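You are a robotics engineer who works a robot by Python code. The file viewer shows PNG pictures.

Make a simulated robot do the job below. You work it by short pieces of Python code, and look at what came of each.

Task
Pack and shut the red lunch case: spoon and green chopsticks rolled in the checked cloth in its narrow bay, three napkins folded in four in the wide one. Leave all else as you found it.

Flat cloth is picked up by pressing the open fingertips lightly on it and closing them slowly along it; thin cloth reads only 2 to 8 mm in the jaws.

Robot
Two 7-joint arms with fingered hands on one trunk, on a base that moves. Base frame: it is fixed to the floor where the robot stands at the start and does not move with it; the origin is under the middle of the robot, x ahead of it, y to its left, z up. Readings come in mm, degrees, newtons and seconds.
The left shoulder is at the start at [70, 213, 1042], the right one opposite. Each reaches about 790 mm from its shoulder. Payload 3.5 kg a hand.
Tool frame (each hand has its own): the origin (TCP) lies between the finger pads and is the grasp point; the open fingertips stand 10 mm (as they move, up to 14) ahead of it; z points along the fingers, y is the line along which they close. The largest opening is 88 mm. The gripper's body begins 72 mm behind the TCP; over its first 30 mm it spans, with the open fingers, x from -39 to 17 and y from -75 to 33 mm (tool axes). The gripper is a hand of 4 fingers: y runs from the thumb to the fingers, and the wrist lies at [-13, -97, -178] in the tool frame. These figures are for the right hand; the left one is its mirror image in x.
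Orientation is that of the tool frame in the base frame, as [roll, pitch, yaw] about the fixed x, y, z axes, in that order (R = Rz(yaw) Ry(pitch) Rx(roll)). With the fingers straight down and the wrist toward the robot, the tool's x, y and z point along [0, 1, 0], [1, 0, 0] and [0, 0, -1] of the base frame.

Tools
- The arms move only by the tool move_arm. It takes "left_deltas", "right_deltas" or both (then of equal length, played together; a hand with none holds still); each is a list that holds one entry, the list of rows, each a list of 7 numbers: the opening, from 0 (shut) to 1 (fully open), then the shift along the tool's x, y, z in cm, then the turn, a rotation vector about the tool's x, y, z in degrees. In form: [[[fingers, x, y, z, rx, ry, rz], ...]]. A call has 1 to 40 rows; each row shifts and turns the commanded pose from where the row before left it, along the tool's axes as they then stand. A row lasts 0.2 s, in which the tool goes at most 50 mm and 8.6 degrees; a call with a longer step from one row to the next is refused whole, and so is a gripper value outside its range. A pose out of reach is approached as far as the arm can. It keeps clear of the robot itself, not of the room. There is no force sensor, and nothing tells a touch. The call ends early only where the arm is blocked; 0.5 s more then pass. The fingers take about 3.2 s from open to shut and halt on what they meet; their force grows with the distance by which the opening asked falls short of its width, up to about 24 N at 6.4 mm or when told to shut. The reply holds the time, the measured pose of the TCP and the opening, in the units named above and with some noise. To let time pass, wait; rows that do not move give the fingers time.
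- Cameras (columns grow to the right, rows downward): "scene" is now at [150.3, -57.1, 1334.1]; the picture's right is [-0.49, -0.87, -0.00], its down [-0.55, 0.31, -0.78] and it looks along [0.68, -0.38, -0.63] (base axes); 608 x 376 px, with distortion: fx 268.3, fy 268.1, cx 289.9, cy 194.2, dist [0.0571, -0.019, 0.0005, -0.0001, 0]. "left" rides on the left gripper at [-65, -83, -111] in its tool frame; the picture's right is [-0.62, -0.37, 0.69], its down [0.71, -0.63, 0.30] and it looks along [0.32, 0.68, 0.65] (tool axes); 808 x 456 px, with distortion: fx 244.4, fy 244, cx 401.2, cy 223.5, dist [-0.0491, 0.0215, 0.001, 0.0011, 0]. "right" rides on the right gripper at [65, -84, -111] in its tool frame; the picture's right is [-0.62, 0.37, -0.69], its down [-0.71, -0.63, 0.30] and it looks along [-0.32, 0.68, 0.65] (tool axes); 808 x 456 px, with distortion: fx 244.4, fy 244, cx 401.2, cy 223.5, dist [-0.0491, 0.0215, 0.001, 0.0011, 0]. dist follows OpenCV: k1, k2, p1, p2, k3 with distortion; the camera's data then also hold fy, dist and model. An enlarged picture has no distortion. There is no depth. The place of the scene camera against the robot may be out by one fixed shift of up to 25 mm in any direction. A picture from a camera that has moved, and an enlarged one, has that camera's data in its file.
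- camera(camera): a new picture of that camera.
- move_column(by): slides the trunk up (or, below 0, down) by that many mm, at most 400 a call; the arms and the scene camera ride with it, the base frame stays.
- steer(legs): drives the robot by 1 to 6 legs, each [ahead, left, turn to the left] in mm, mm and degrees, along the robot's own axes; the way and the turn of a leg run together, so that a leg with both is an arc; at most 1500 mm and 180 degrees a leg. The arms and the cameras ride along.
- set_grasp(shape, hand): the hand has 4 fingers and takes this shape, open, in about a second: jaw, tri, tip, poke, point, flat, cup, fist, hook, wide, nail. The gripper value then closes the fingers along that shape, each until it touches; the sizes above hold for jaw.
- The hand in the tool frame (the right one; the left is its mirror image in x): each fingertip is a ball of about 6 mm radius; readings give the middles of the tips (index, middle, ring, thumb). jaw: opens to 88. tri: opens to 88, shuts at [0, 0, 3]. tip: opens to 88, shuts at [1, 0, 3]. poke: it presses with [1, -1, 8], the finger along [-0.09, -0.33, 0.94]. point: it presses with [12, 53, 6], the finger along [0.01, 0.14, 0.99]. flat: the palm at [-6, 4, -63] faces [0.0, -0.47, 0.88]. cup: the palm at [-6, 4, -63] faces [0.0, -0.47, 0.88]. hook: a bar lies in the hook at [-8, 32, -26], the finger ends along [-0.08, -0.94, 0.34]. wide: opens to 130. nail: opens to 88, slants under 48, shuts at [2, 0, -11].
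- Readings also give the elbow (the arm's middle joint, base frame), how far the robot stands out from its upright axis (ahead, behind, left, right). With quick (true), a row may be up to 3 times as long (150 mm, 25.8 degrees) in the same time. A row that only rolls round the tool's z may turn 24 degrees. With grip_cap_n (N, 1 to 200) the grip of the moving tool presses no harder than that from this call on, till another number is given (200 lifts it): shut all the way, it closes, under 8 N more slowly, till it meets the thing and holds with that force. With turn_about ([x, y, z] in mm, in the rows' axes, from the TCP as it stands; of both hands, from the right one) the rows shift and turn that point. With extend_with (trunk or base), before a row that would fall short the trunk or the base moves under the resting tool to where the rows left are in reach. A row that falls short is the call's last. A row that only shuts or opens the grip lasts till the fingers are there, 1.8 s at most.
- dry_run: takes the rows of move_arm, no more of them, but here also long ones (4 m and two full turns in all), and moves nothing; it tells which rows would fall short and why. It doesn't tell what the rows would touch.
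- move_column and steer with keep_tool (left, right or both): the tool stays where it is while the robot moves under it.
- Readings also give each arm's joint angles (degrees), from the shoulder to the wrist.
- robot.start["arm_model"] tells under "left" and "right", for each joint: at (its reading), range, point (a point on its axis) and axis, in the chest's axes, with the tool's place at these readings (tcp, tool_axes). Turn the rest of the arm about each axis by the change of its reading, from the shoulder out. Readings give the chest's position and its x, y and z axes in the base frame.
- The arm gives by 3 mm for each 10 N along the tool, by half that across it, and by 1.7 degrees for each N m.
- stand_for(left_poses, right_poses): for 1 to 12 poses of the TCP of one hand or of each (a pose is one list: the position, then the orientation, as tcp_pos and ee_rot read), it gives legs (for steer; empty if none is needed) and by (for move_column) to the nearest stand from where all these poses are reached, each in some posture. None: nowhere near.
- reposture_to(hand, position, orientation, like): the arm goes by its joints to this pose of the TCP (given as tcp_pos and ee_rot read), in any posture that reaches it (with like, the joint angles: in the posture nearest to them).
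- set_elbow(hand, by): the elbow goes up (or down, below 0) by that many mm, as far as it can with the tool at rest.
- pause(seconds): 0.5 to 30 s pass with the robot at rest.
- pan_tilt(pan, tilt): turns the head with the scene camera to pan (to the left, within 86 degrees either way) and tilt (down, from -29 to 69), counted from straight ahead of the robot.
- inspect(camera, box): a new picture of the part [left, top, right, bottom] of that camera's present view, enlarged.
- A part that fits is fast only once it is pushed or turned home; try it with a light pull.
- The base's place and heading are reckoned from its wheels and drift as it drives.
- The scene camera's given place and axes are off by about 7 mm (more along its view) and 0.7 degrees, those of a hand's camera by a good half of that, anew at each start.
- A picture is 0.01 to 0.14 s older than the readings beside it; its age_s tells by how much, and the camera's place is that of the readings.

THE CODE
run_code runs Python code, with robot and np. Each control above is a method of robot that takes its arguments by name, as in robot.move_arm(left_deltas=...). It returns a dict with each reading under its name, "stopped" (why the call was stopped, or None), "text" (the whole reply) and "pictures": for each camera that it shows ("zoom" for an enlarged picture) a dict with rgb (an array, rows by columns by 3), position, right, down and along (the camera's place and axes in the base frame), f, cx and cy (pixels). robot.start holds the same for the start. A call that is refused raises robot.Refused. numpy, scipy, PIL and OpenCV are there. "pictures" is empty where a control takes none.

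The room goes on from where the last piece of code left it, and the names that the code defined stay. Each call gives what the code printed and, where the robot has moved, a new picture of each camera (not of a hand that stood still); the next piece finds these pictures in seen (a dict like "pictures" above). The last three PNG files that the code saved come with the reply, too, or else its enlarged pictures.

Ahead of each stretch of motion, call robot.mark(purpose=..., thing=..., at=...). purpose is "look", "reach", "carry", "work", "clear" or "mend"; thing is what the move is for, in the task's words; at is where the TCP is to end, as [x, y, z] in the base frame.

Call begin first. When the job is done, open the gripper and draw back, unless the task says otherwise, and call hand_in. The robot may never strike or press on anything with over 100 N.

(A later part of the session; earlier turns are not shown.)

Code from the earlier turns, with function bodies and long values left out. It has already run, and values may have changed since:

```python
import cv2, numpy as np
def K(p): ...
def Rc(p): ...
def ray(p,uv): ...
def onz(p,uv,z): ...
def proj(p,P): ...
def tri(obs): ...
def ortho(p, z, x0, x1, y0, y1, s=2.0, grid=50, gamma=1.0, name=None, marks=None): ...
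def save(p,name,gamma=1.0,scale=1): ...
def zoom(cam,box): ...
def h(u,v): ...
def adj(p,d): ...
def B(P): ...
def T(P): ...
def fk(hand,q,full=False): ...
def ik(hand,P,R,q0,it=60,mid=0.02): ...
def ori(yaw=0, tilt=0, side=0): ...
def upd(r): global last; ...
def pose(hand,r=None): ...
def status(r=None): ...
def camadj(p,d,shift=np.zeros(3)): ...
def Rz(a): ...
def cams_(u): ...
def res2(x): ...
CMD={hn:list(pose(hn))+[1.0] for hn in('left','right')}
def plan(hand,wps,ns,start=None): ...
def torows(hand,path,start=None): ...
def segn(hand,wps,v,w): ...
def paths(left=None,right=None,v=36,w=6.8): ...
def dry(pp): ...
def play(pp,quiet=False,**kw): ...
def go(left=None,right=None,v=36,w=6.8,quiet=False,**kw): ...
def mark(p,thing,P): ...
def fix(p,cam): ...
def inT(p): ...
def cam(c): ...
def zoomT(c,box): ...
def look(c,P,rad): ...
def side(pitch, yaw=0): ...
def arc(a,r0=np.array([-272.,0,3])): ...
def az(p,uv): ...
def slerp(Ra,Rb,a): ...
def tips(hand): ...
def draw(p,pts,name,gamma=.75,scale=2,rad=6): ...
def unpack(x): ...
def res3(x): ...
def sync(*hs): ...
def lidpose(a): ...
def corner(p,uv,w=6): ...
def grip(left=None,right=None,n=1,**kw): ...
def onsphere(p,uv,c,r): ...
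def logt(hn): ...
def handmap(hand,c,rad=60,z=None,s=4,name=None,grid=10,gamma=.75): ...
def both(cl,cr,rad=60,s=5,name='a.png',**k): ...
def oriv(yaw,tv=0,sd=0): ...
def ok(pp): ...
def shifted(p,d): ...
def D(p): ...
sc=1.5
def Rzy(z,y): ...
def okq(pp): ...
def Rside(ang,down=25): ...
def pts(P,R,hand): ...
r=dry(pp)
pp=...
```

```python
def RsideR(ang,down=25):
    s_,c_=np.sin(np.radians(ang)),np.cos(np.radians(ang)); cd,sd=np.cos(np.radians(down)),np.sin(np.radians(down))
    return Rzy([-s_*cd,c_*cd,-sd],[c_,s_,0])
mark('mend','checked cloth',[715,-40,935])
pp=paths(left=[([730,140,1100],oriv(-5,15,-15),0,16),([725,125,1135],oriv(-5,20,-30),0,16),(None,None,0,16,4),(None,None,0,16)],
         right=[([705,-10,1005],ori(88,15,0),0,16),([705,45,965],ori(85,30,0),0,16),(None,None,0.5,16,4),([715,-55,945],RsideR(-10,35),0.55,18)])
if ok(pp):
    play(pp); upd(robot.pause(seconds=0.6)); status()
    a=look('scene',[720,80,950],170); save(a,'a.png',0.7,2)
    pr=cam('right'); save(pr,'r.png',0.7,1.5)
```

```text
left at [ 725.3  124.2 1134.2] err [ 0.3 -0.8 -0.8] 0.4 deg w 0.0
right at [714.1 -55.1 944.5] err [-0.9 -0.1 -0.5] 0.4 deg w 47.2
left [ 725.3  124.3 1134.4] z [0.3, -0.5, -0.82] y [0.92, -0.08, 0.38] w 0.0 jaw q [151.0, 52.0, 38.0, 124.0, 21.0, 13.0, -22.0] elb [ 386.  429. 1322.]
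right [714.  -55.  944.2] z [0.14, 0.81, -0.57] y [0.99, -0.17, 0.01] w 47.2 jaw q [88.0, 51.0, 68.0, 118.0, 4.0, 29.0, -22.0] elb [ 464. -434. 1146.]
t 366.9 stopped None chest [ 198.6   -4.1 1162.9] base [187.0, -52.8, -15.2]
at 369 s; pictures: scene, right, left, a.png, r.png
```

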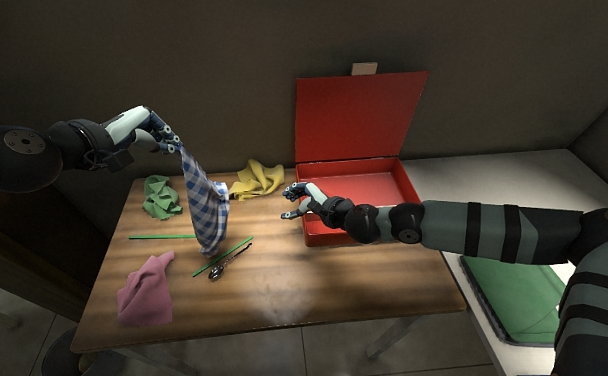

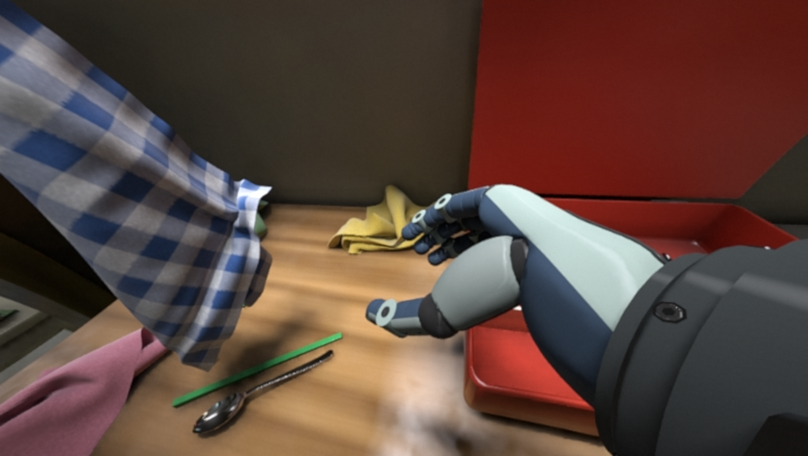

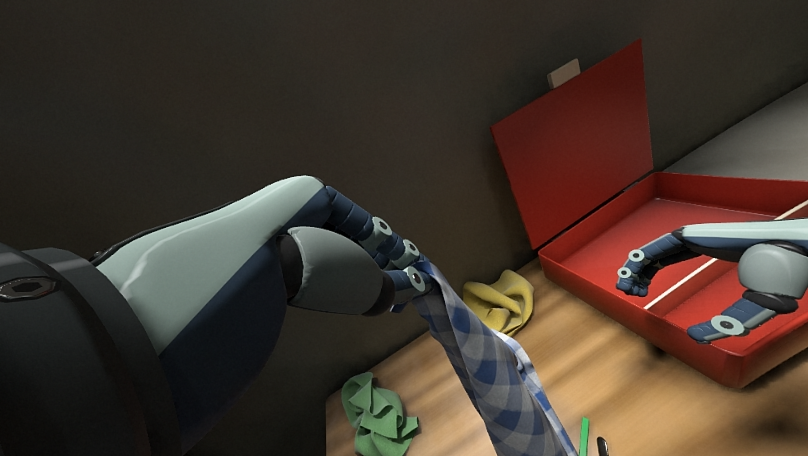

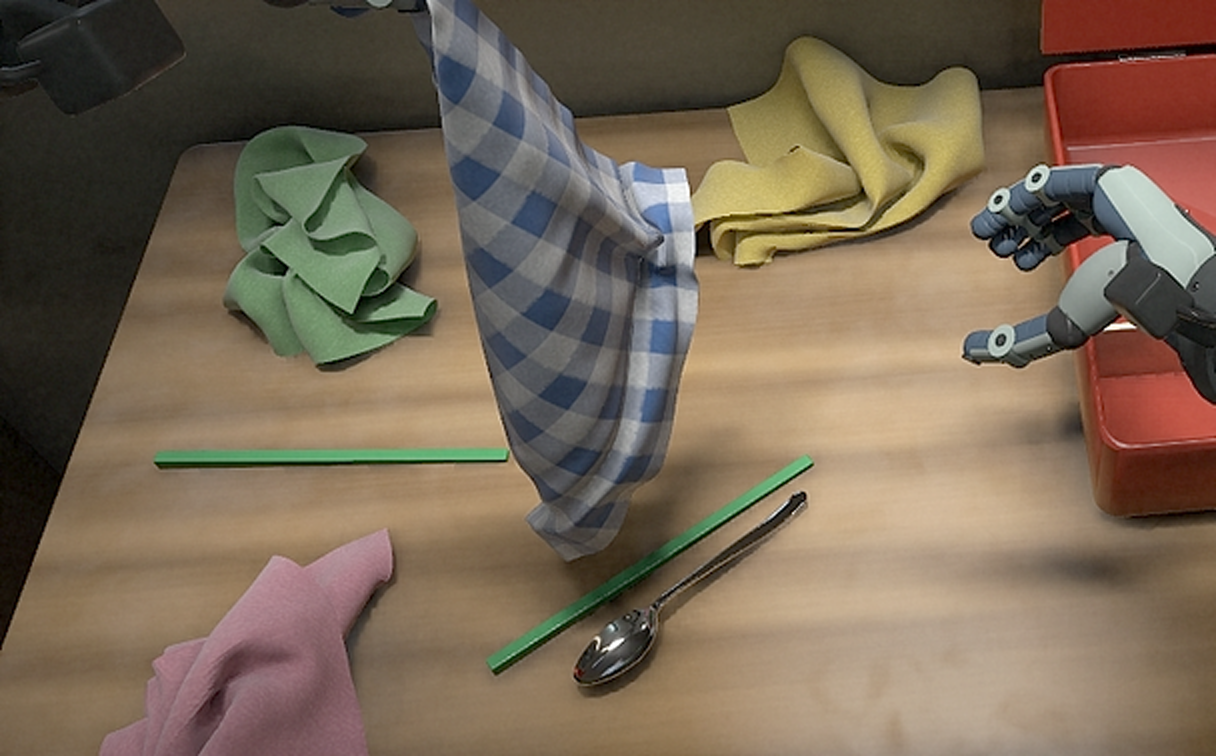

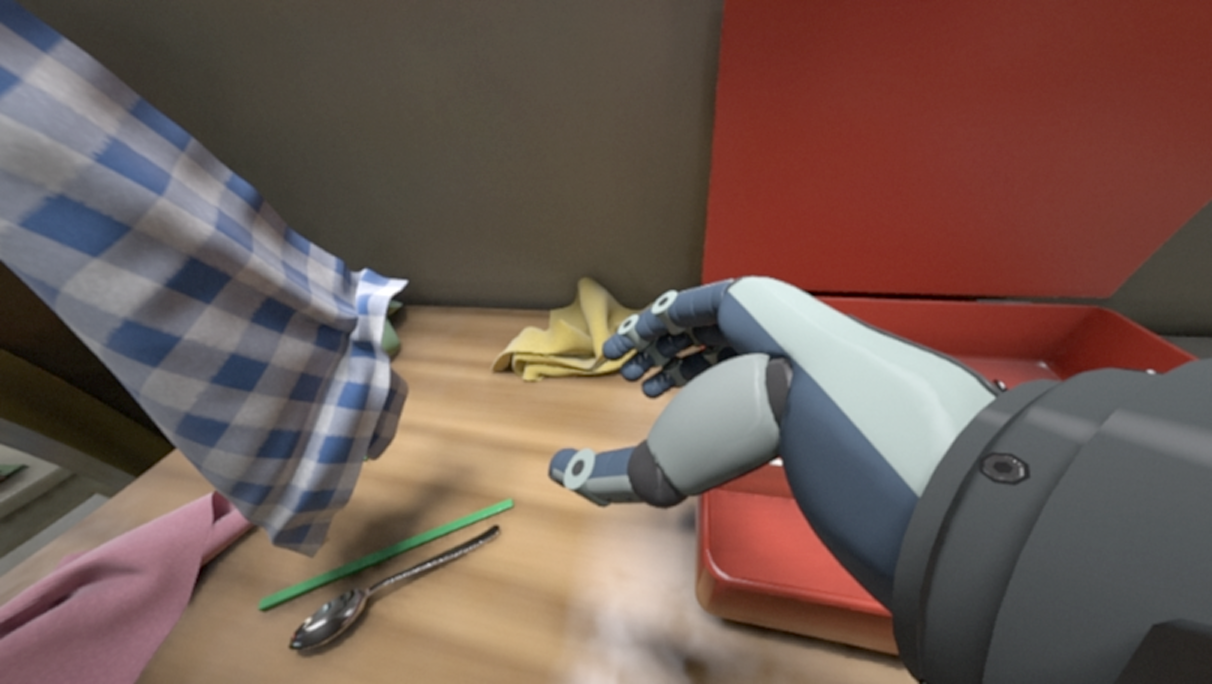

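```python
b=zoomT('right',[190,150,330,260]); save(b,'b.png',0.7,1.5)
C=tri([(pr,(271,187)),(a,h(686,168))]); print(C)
c=look('scene',C[0]+[-10,0,-10],45); save(c,'c.png',0.7,2)
```

```text
(array([770.3,  65. , 972.2]), [4.2, 4.2])
at 369 s; pictures: b.png, c.png
```

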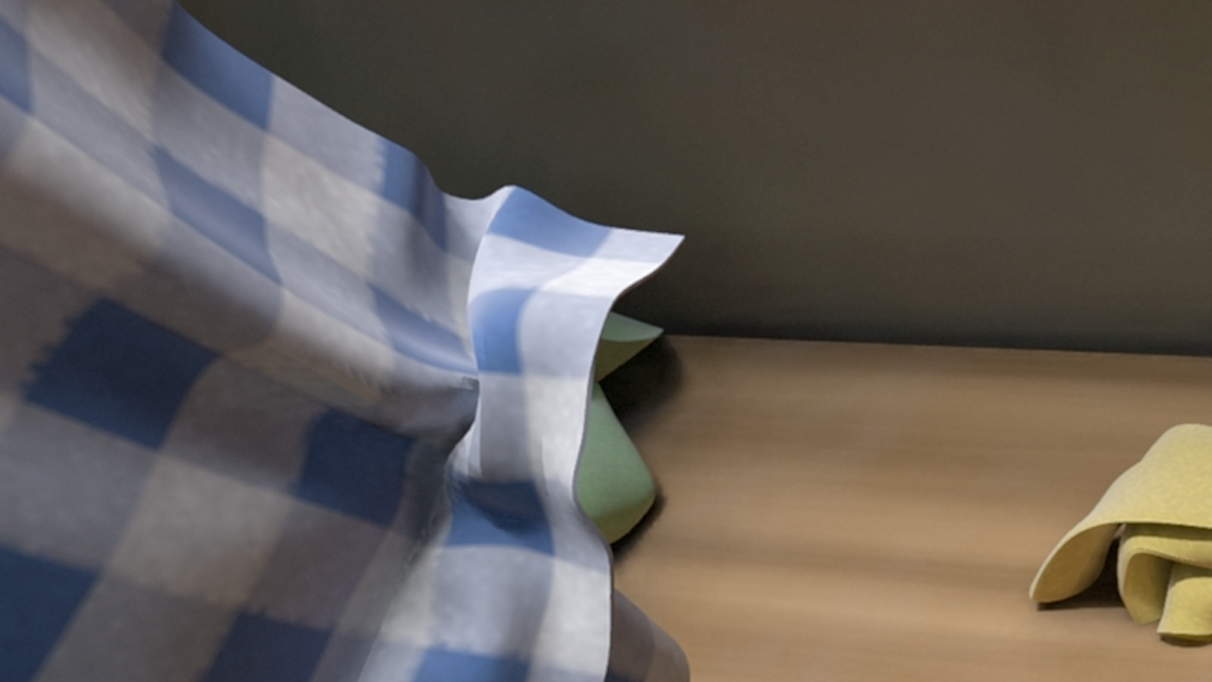

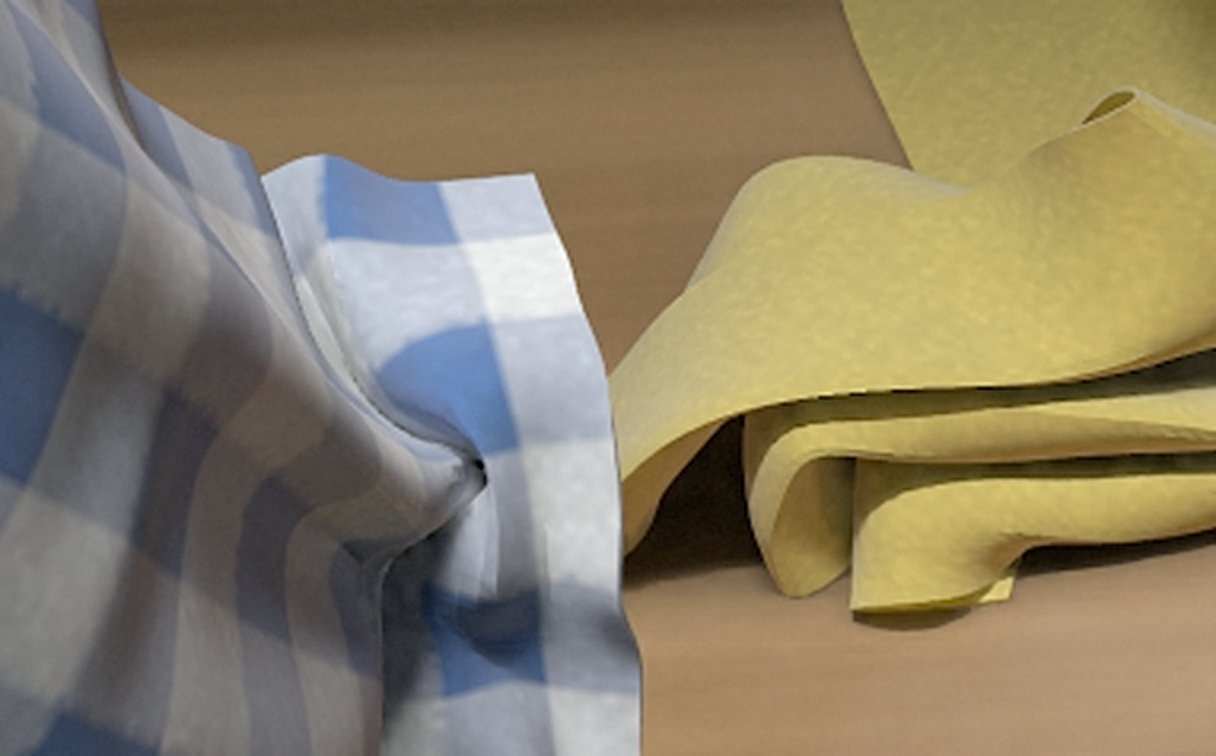

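```python
offR=np.array([-6,5,-6.])
cs=dict(c); cs['position']=np.array(c['position'])+offR
Q={}
for nm,p1,p2 in [('corner',(684,236),(534,175)),('ridge',(512,186),(322,155)),('e1',(612,308),(592,320)),('e2',(590,378),(612,438)),('e3',(578,485),(622,585)),('pucker',(478,382),(482,468))]:
    Q[nm]=tri([(b,(p1[0]/sc,p1[1]/sc)),(cs,h(*p2))]); print(nm,Q[nm])
n=np.cross(Q['ridge'][0]-Q['corner'][0],Q['e1'][0]-Q['corner'][0]); print(n/np.linalg.norm(n))
```

```text
corner (array([779.9,  80.7, 960. ]), [1.3, 1.3])
ridge (array([772.9,  98.7, 972.6]), [1.3, 1.3])
e1 (array([756.1,  73.4, 963.7]), [0.9, 0.9])
e2 (array([745.5,  71.7, 959. ]), [1.4, 1.4])
e3 (array([735.7,  72.3, 948.4]), [1.4, 1.4])
pucker (array([740.2,  83.4, 962.1]), [1.3, 1.3])
[ 0.3 -0.5  0.8]
at 369 s; pictures: none, as the robot has not moved
```

```python
def Rz(d): 
    t=np.radians(d); return np.array([[np.cos(t),-np.sin(t),0],[np.sin(t),np.cos(t),0],[0,0,1]])
RL=Rz(-60)@CMD['left'][1]
H0=CMD['left'][0].copy()
Cn=H0+Rz(-60)@(Q['corner'][0]-offR*0-H0); print(Cn, Rz(-60)@n/np.linalg.norm(n))
RR=Rzy([0.15,1,0.05],[0.6,0,-0.8])
mark('mend','checked cloth',Cn)
pp=paths(left=[(H0,RL,0,16)],right=[(Cn+[-10,-75,0],RR,0.5,16)])
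if ok(pp):
    play(pp); upd(robot.pause(seconds=0.6)); status()
    c=look('scene',Cn+[0,0,-10],70); save(c,'c.png',0.7,2)
    pr=cam('right'); save(pr,'r.png',0.7,1.5)
```

```text
[714.1  55.4 960. ] [-0.3 -0.5  0.8]
left at [ 725.1  123.8 1134.9] err [ 0.1 -1.2 -0.1] 0.1 deg w 0.0
right at [702.9 -19.6 958.7] err [-1.2  0.1 -1.3] 0.2 deg w 44.5
left [ 725.3  124.1 1134.9] z [-0.29, -0.51, -0.81] y [0.4, -0.83, 0.38] w 0.0 jaw q [124.0, 44.0, 46.0, 79.0, -11.0, -63.0, -50.0] elb [ 469.  396. 1274.]
right [703.  -19.7 958.7] z [0.15, 0.99, 0.05] y [0.59, -0.05, -0.8] w 44.5 jaw q [80.0, 50.0, 77.0, 113.0, 8.0, 9.0, 37.0] elb [ 466. -429. 1119.]
t 372.0 stopped None chest [ 199.3   -4.  1163.2] base [187.0, -52.8, -15.2]
at 374 s; pictures: scene, right, left, c.png, r.png
```

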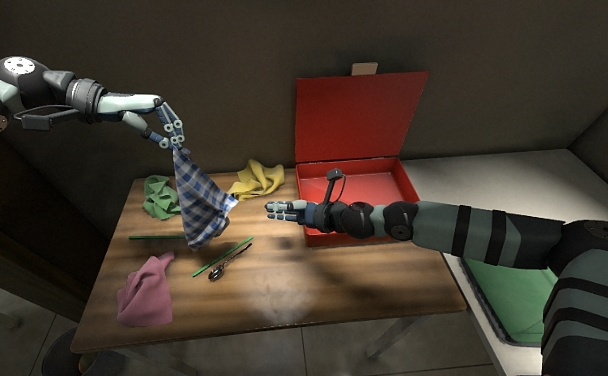

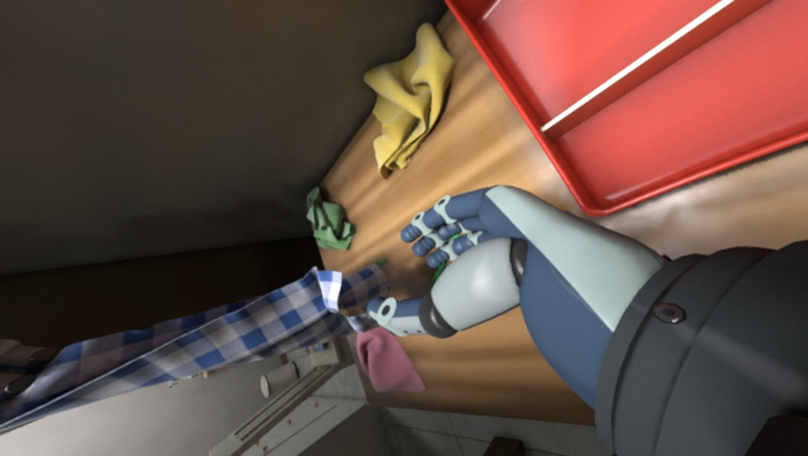

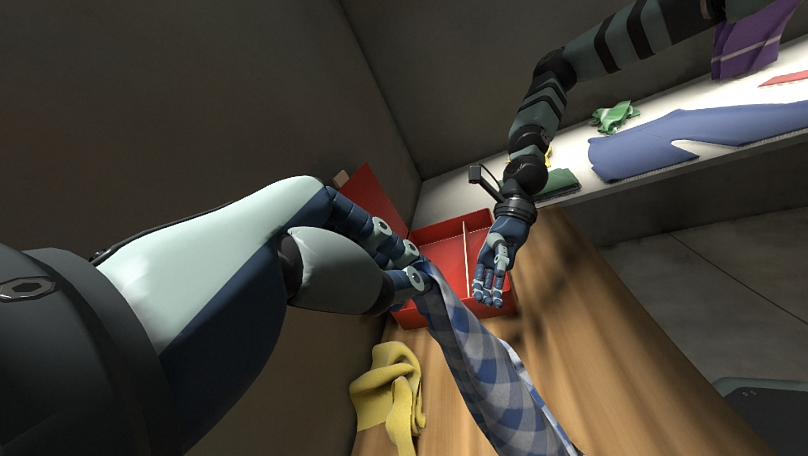

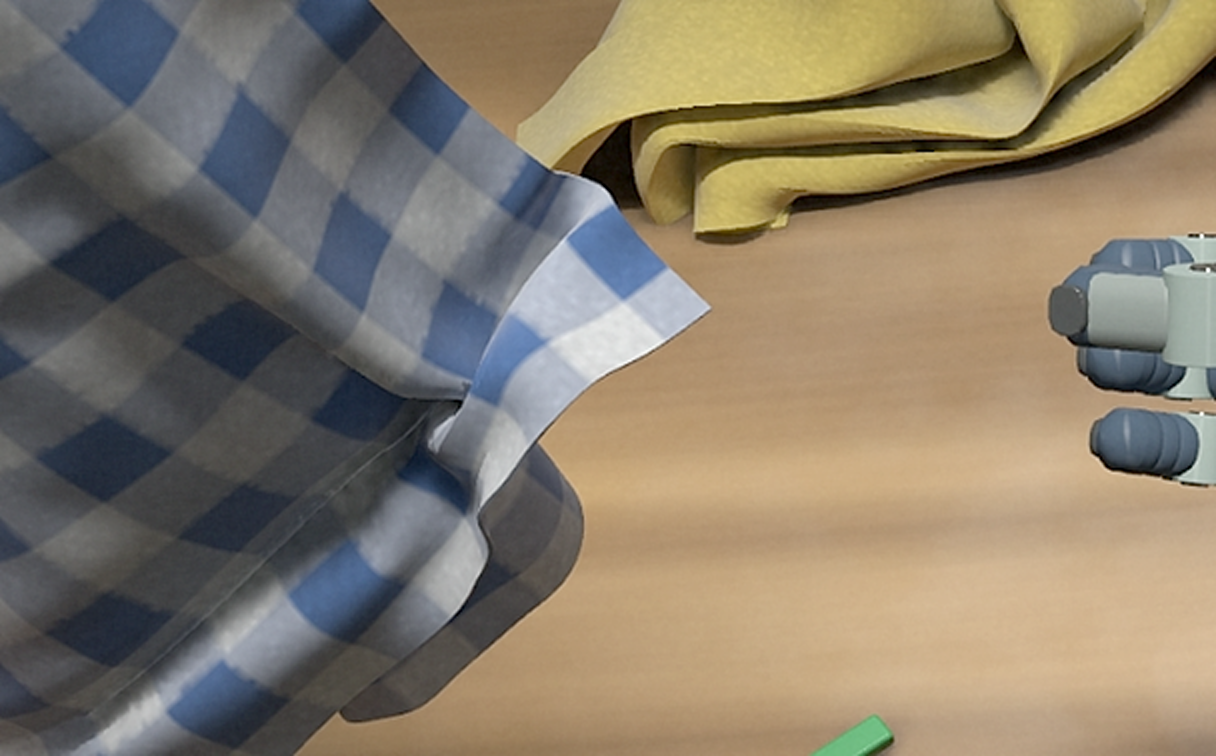

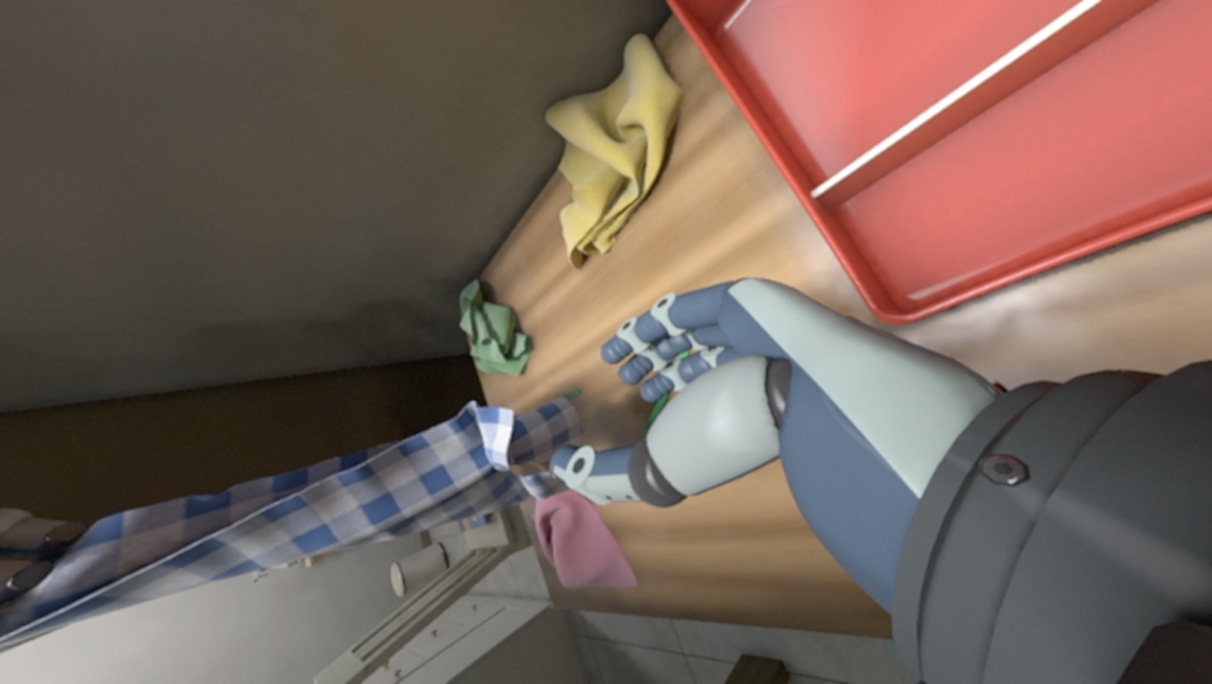

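```python
th=tips('right')[3]; print('thumb told',th,'scene px',proj(c,[th])*2)
# offset scene->right from the thumb tip seen at (1070,310)
o,d=ray(c,h(1072,310)); tt=(th-o)@d; off=th-(o+tt*d); print('off perp',off)
cs=dict(c); cs['position']=np.array(c['position'])+off
Cn=tri([(pr,(342,273)),(cs,h(710,309))]); Rg=tri([(pr,(316,268)),(cs,h(600,186))]); print(Cn,Rg)
```

```text
thumb told [686.3 -16.5 981.7] scene px [[1063.1  338.9]]
off perp [-3.5  1.7 -2.6]
(array([717.4,  44.6, 957.2]), [5.3, 5.3]) (array([731.2,  59.7, 971.6]), [3.6, 3.6])
at 374 s; pictures: none, as the robot has not moved
```

```python
Pg=np.array([716,61,963.])
mark('mend','checked cloth',Pg)
go(right=[(Pg+[-4,-35,-3],RR,0.5,20),(Pg,RR,0.45,10)])
c=look('scene',Pg,50); save(c,'c.png',0.7,2)
b=look('right',Pg,40); save(b,'b.png',0.7,1.5)
```

```text
right at [715.7  61.6 961.6] err [-0.3  0.6 -1.4] 0.2 deg w 40.6
at 376 s; pictures: scene, right, c.png, b.png
```

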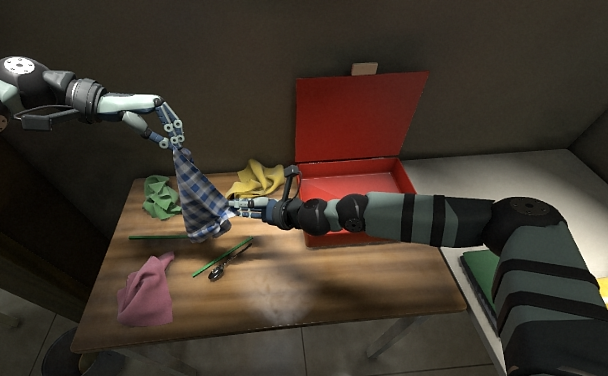

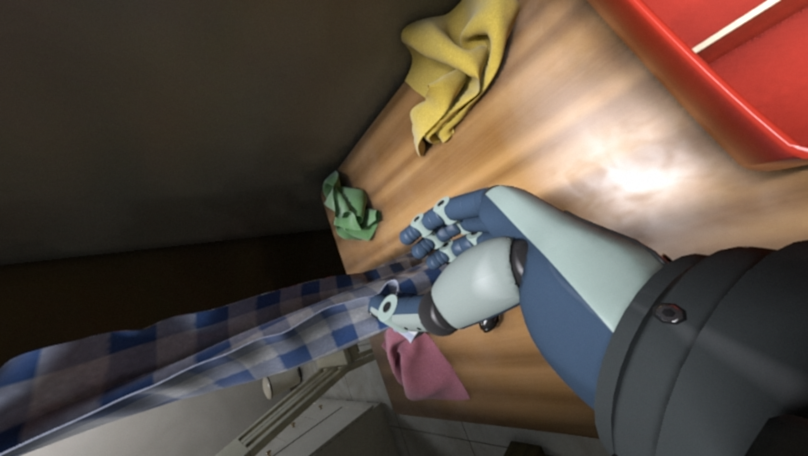

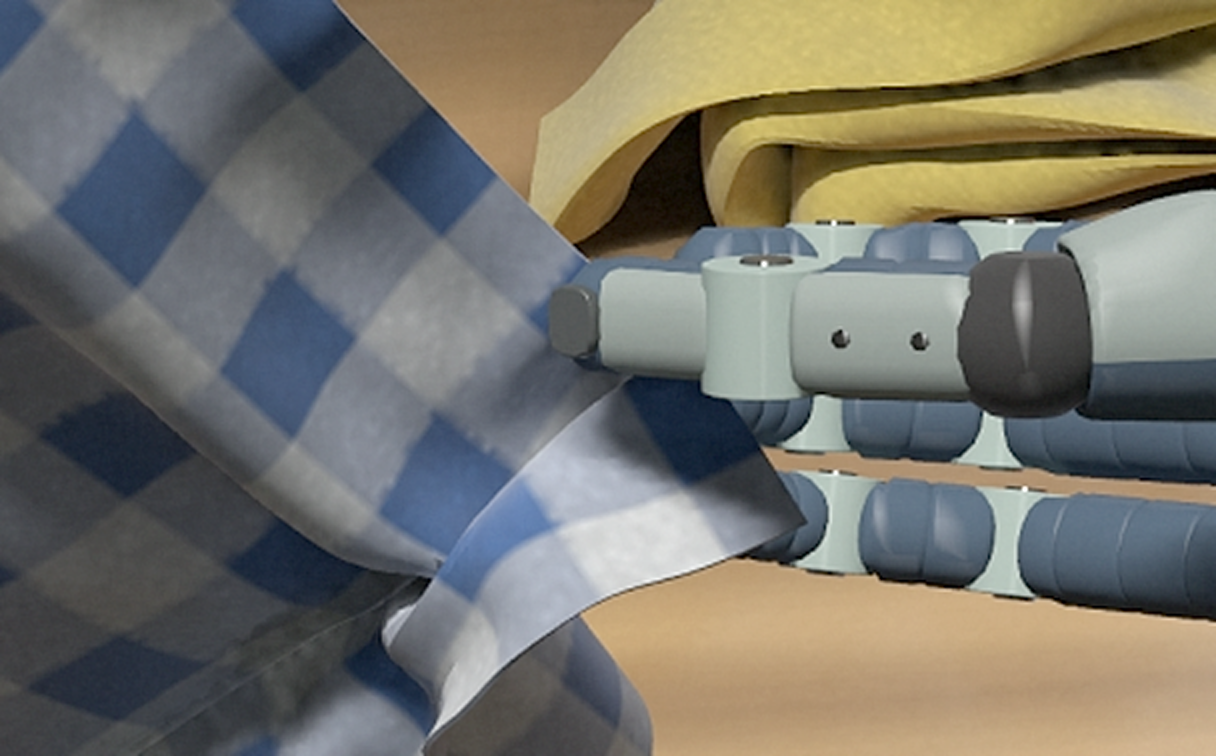

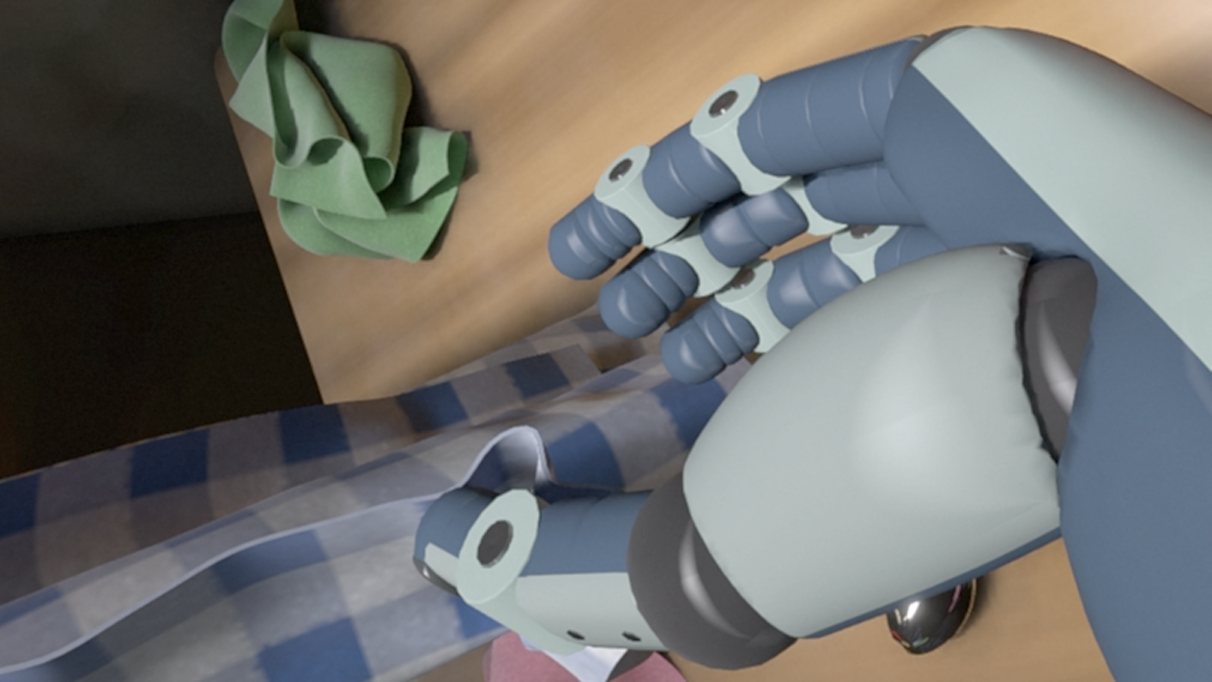

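```python
P2=Pg+RR@np.array([-17,-9,-3.])
go(right=[(P2,RR,0.42,10)])
c=look('scene',Pg,50); save(c,'c.png',0.7,2)
grip(right=0,grip_cap_n=10)
c2=look('scene',Pg,50); save(c2,'c2.png',0.7,2)
b=look('right',P2,40); save(b,'b.png',0.7,1.5); status()
```

```text
right at [695.9  61.2 958.8] err [-0.9  0.2 -1.2] 0.2 deg w 36.7
right at [696.   61.2 958.9] err [-0.7  0.2 -1.1] 0.2 deg w 0.0
left [ 725.   124.4 1135. ] z [-0.29, -0.51, -0.81] y [0.4, -0.83, 0.38] w 0.0 jaw q [124.0, 44.0, 46.0, 79.0, -11.0, -63.0, -50.0] elb [ 469.  396. 1274.]
right [696.   61.2 958.9] z [0.15, 0.99, 0.05] y [0.59, -0.05, -0.8] w 0.0 jaw q [80.0, 36.0, 77.0, 111.0, 8.0, 20.0, 41.0] elb [ 509. -374. 1112.]
t 380.9 stopped None chest [ 199.1   -3.5 1163.2] base [187.0, -52.8, -15.2]
at 383 s; pictures: scene, right, c.png, c2.png, b.png
```

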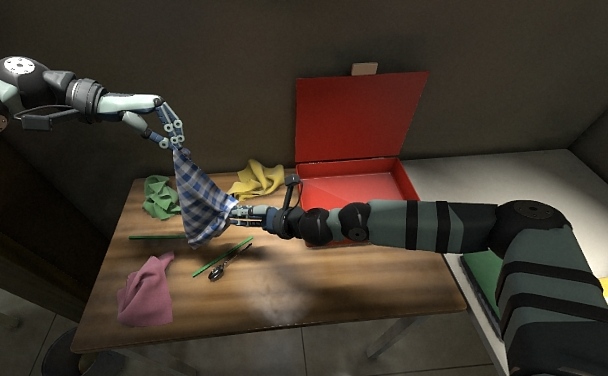

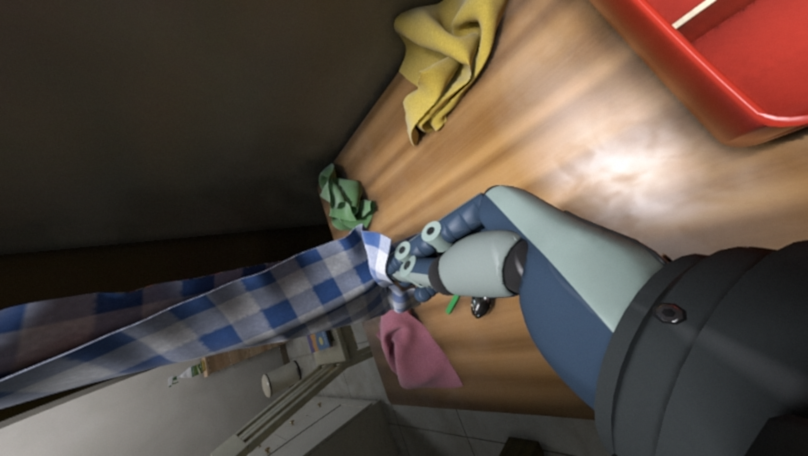

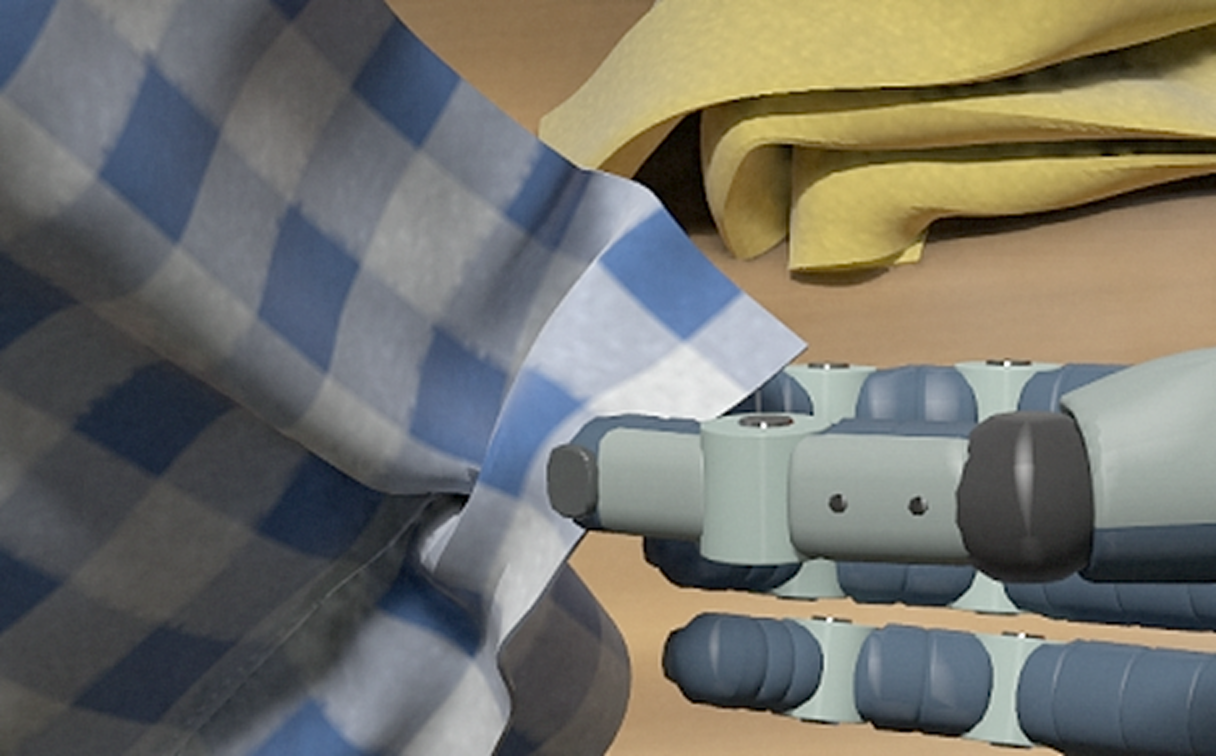

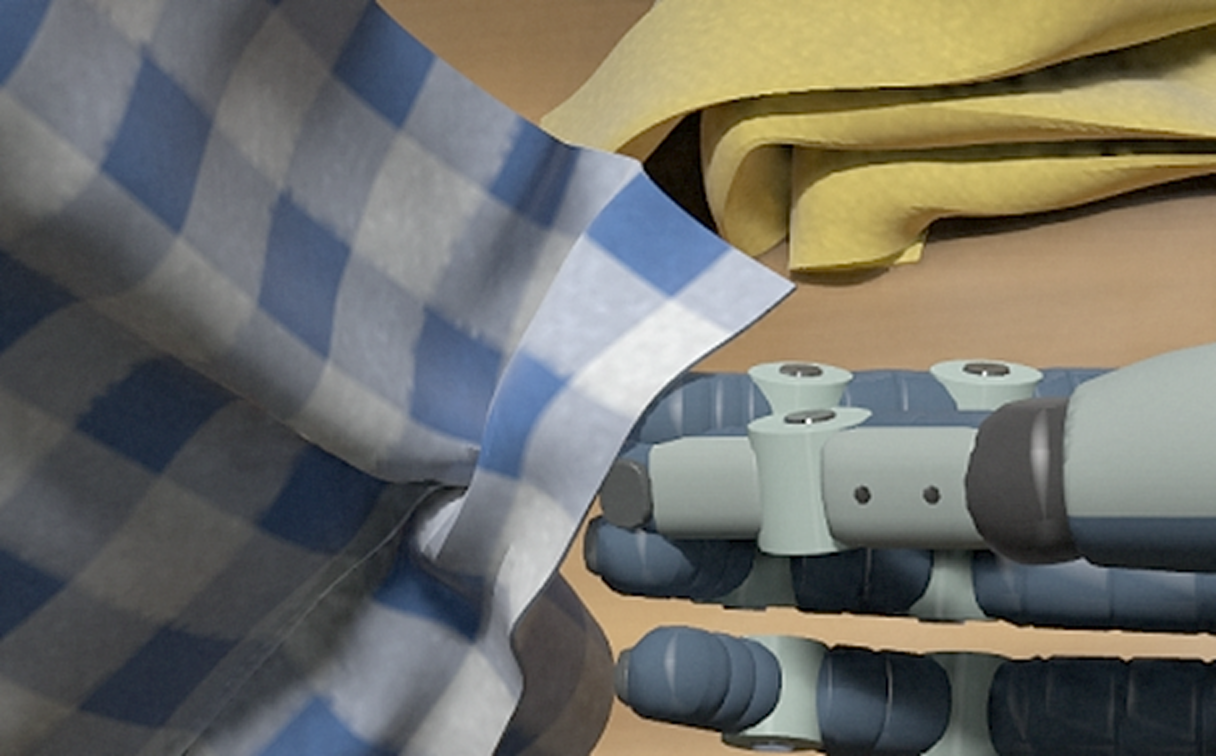

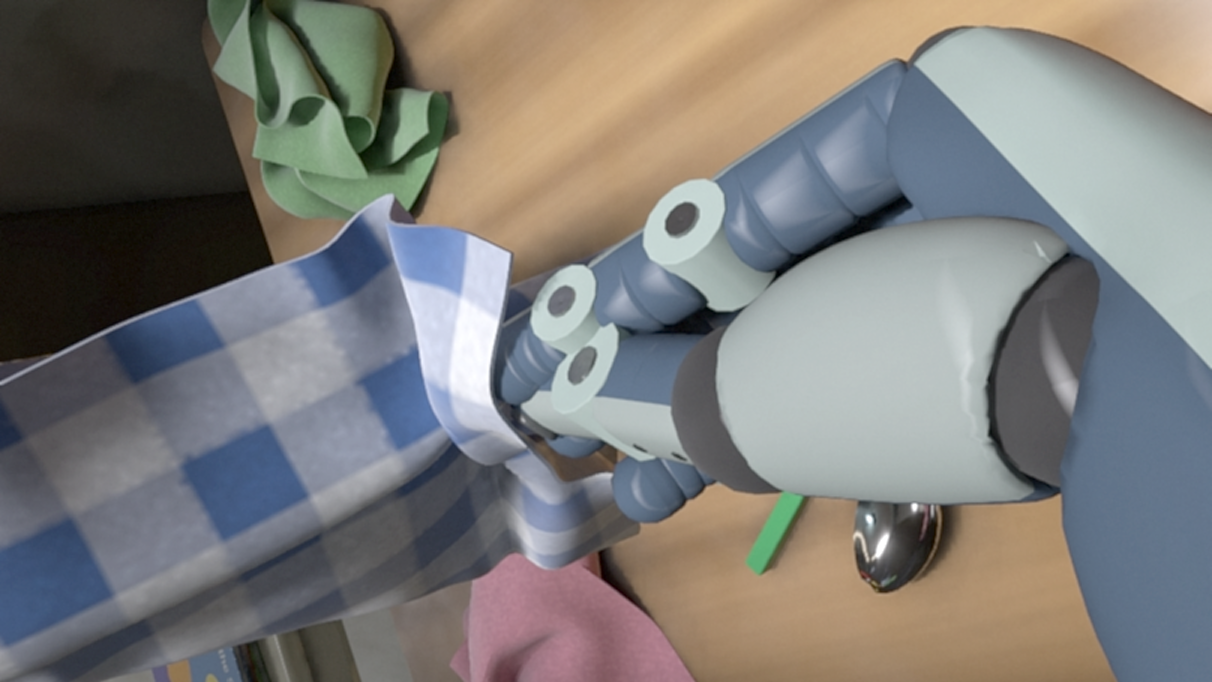

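```python
P3=P2+RR@np.array([18,-2,4.])
go(right=[(P2+RR@np.array([0,0,-6.]),RR,0.45,10,4),(P3,RR,0.45,8)])
c=look('scene',Pg,50); save(c,'c.png',0.7,2)
b=look('right',P3,40); save(b,'b.png',0.7,1.5)
```

```text
right at [710.3  62.7 971.3] err [-0.1  0.3 -1.2] 0.1 deg w 37.8
at 388 s; pictures: scene, right, c.png, b.png
```

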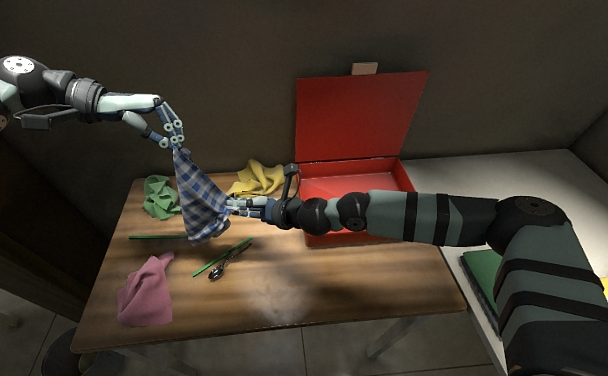

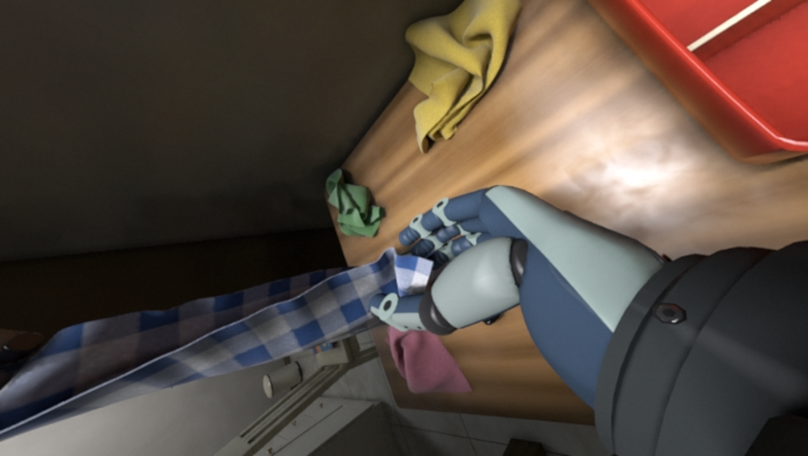

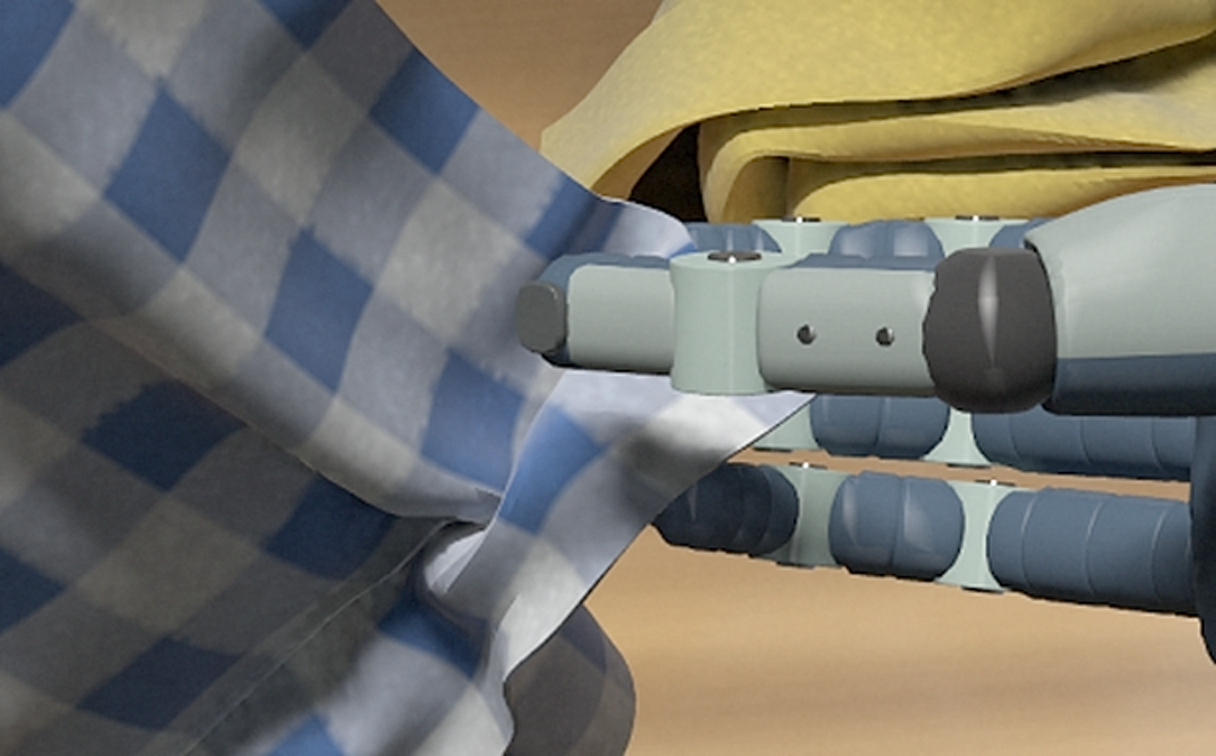

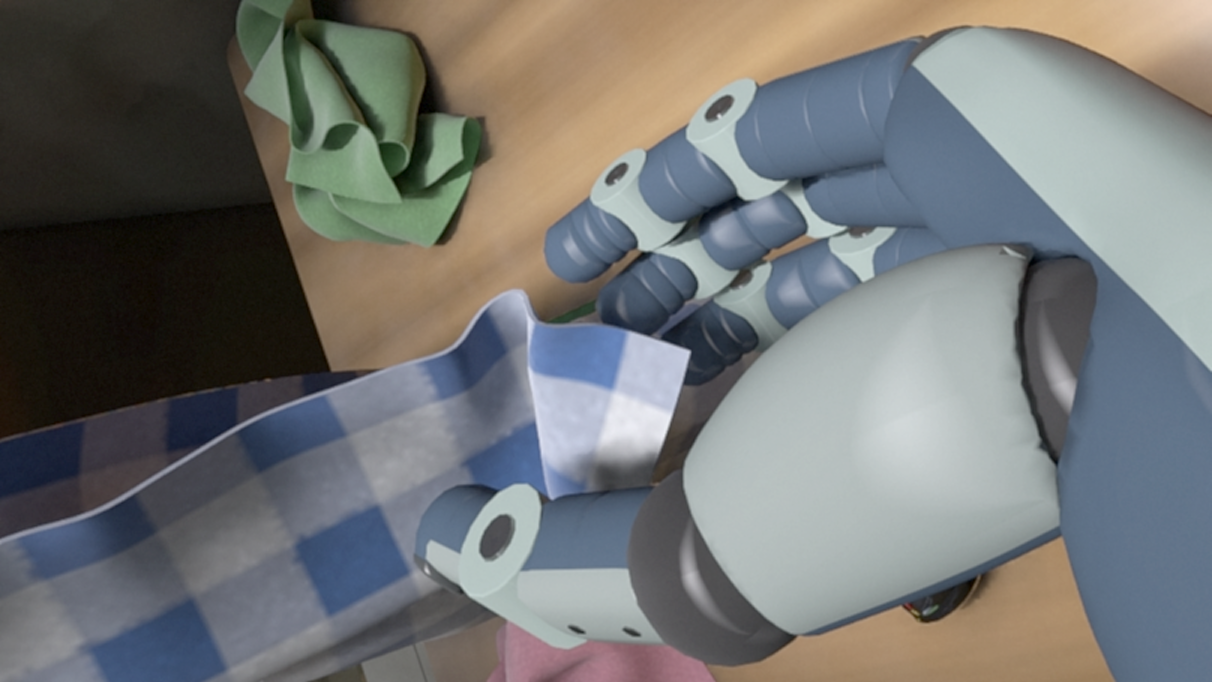

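```python
P4=P3+RR@np.array([-1,0,-5.])
go(right=[(P4,RR,0.3,10,2)]); grip(right=0,grip_cap_n=10)
c2=look('scene',Pg,50); save(c2,'c2.png',0.7,2)
mark('mend','checked cloth',[730,55,1050])
pp=paths(right=[([708,10,985],Rzy([0.15,0.9,-0.4],[0.85,-0.1,-0.4]),0,14),([712,-45,1045],oriv(8,10,20),0,14)],
         left=[([725,135,1110],Rz(-25)@oriv(-5,15,-20),0,14),([728,150,1055],oriv(-5,10,-5),0,14)])
print(oriv(8,10,20)[:,2])
if ok(pp):
    play(pp); upd(robot.pause(seconds=0.5)); status()
    a=look('scene',[720,55,950],170); save(a,'a.png',0.7,2)
```

```text
right at [707.7  57.6 970.7] err [-1.2  0.  -0.9] 0.2 deg w 29.6
right at [707.8  57.8 970.6] err [-1.1  0.2 -1. ] 0.2 deg w 0.0
[ 0.2  0.3 -0.9]
left at [ 728.1  149.4 1054.8] err [ 0.1 -0.6 -0.2] 0.4 deg w 0.0
right at [ 710.7  -45.5 1043.6] err [-1.3 -0.5 -1.4] 0.3 deg w 0.0
left [ 728.1  149.3 1055. ] z [0.17, -0.09, -0.98] y [0.98, -0.09, 0.17] w 0.0 jaw q [149.0, 31.0, 33.0, 121.0, 34.0, 12.0, -14.0] elb [ 425.  342. 1375.]
right [ 710.7  -45.4 1043.6] z [0.17, 0.34, -0.92] y [0.97, 0.13, 0.22] w 0.0 jaw q [121.0, 35.0, 69.0, 120.0, 46.0, 24.0, -12.0] elb [ 485. -370. 1286.]
t 396.6 stopped None chest [ 198.7   -4.2 1162. ] base [187.0, -52.8, -15.2]
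at 398 s; pictures: scene, right, left, c2.png, a.png
```

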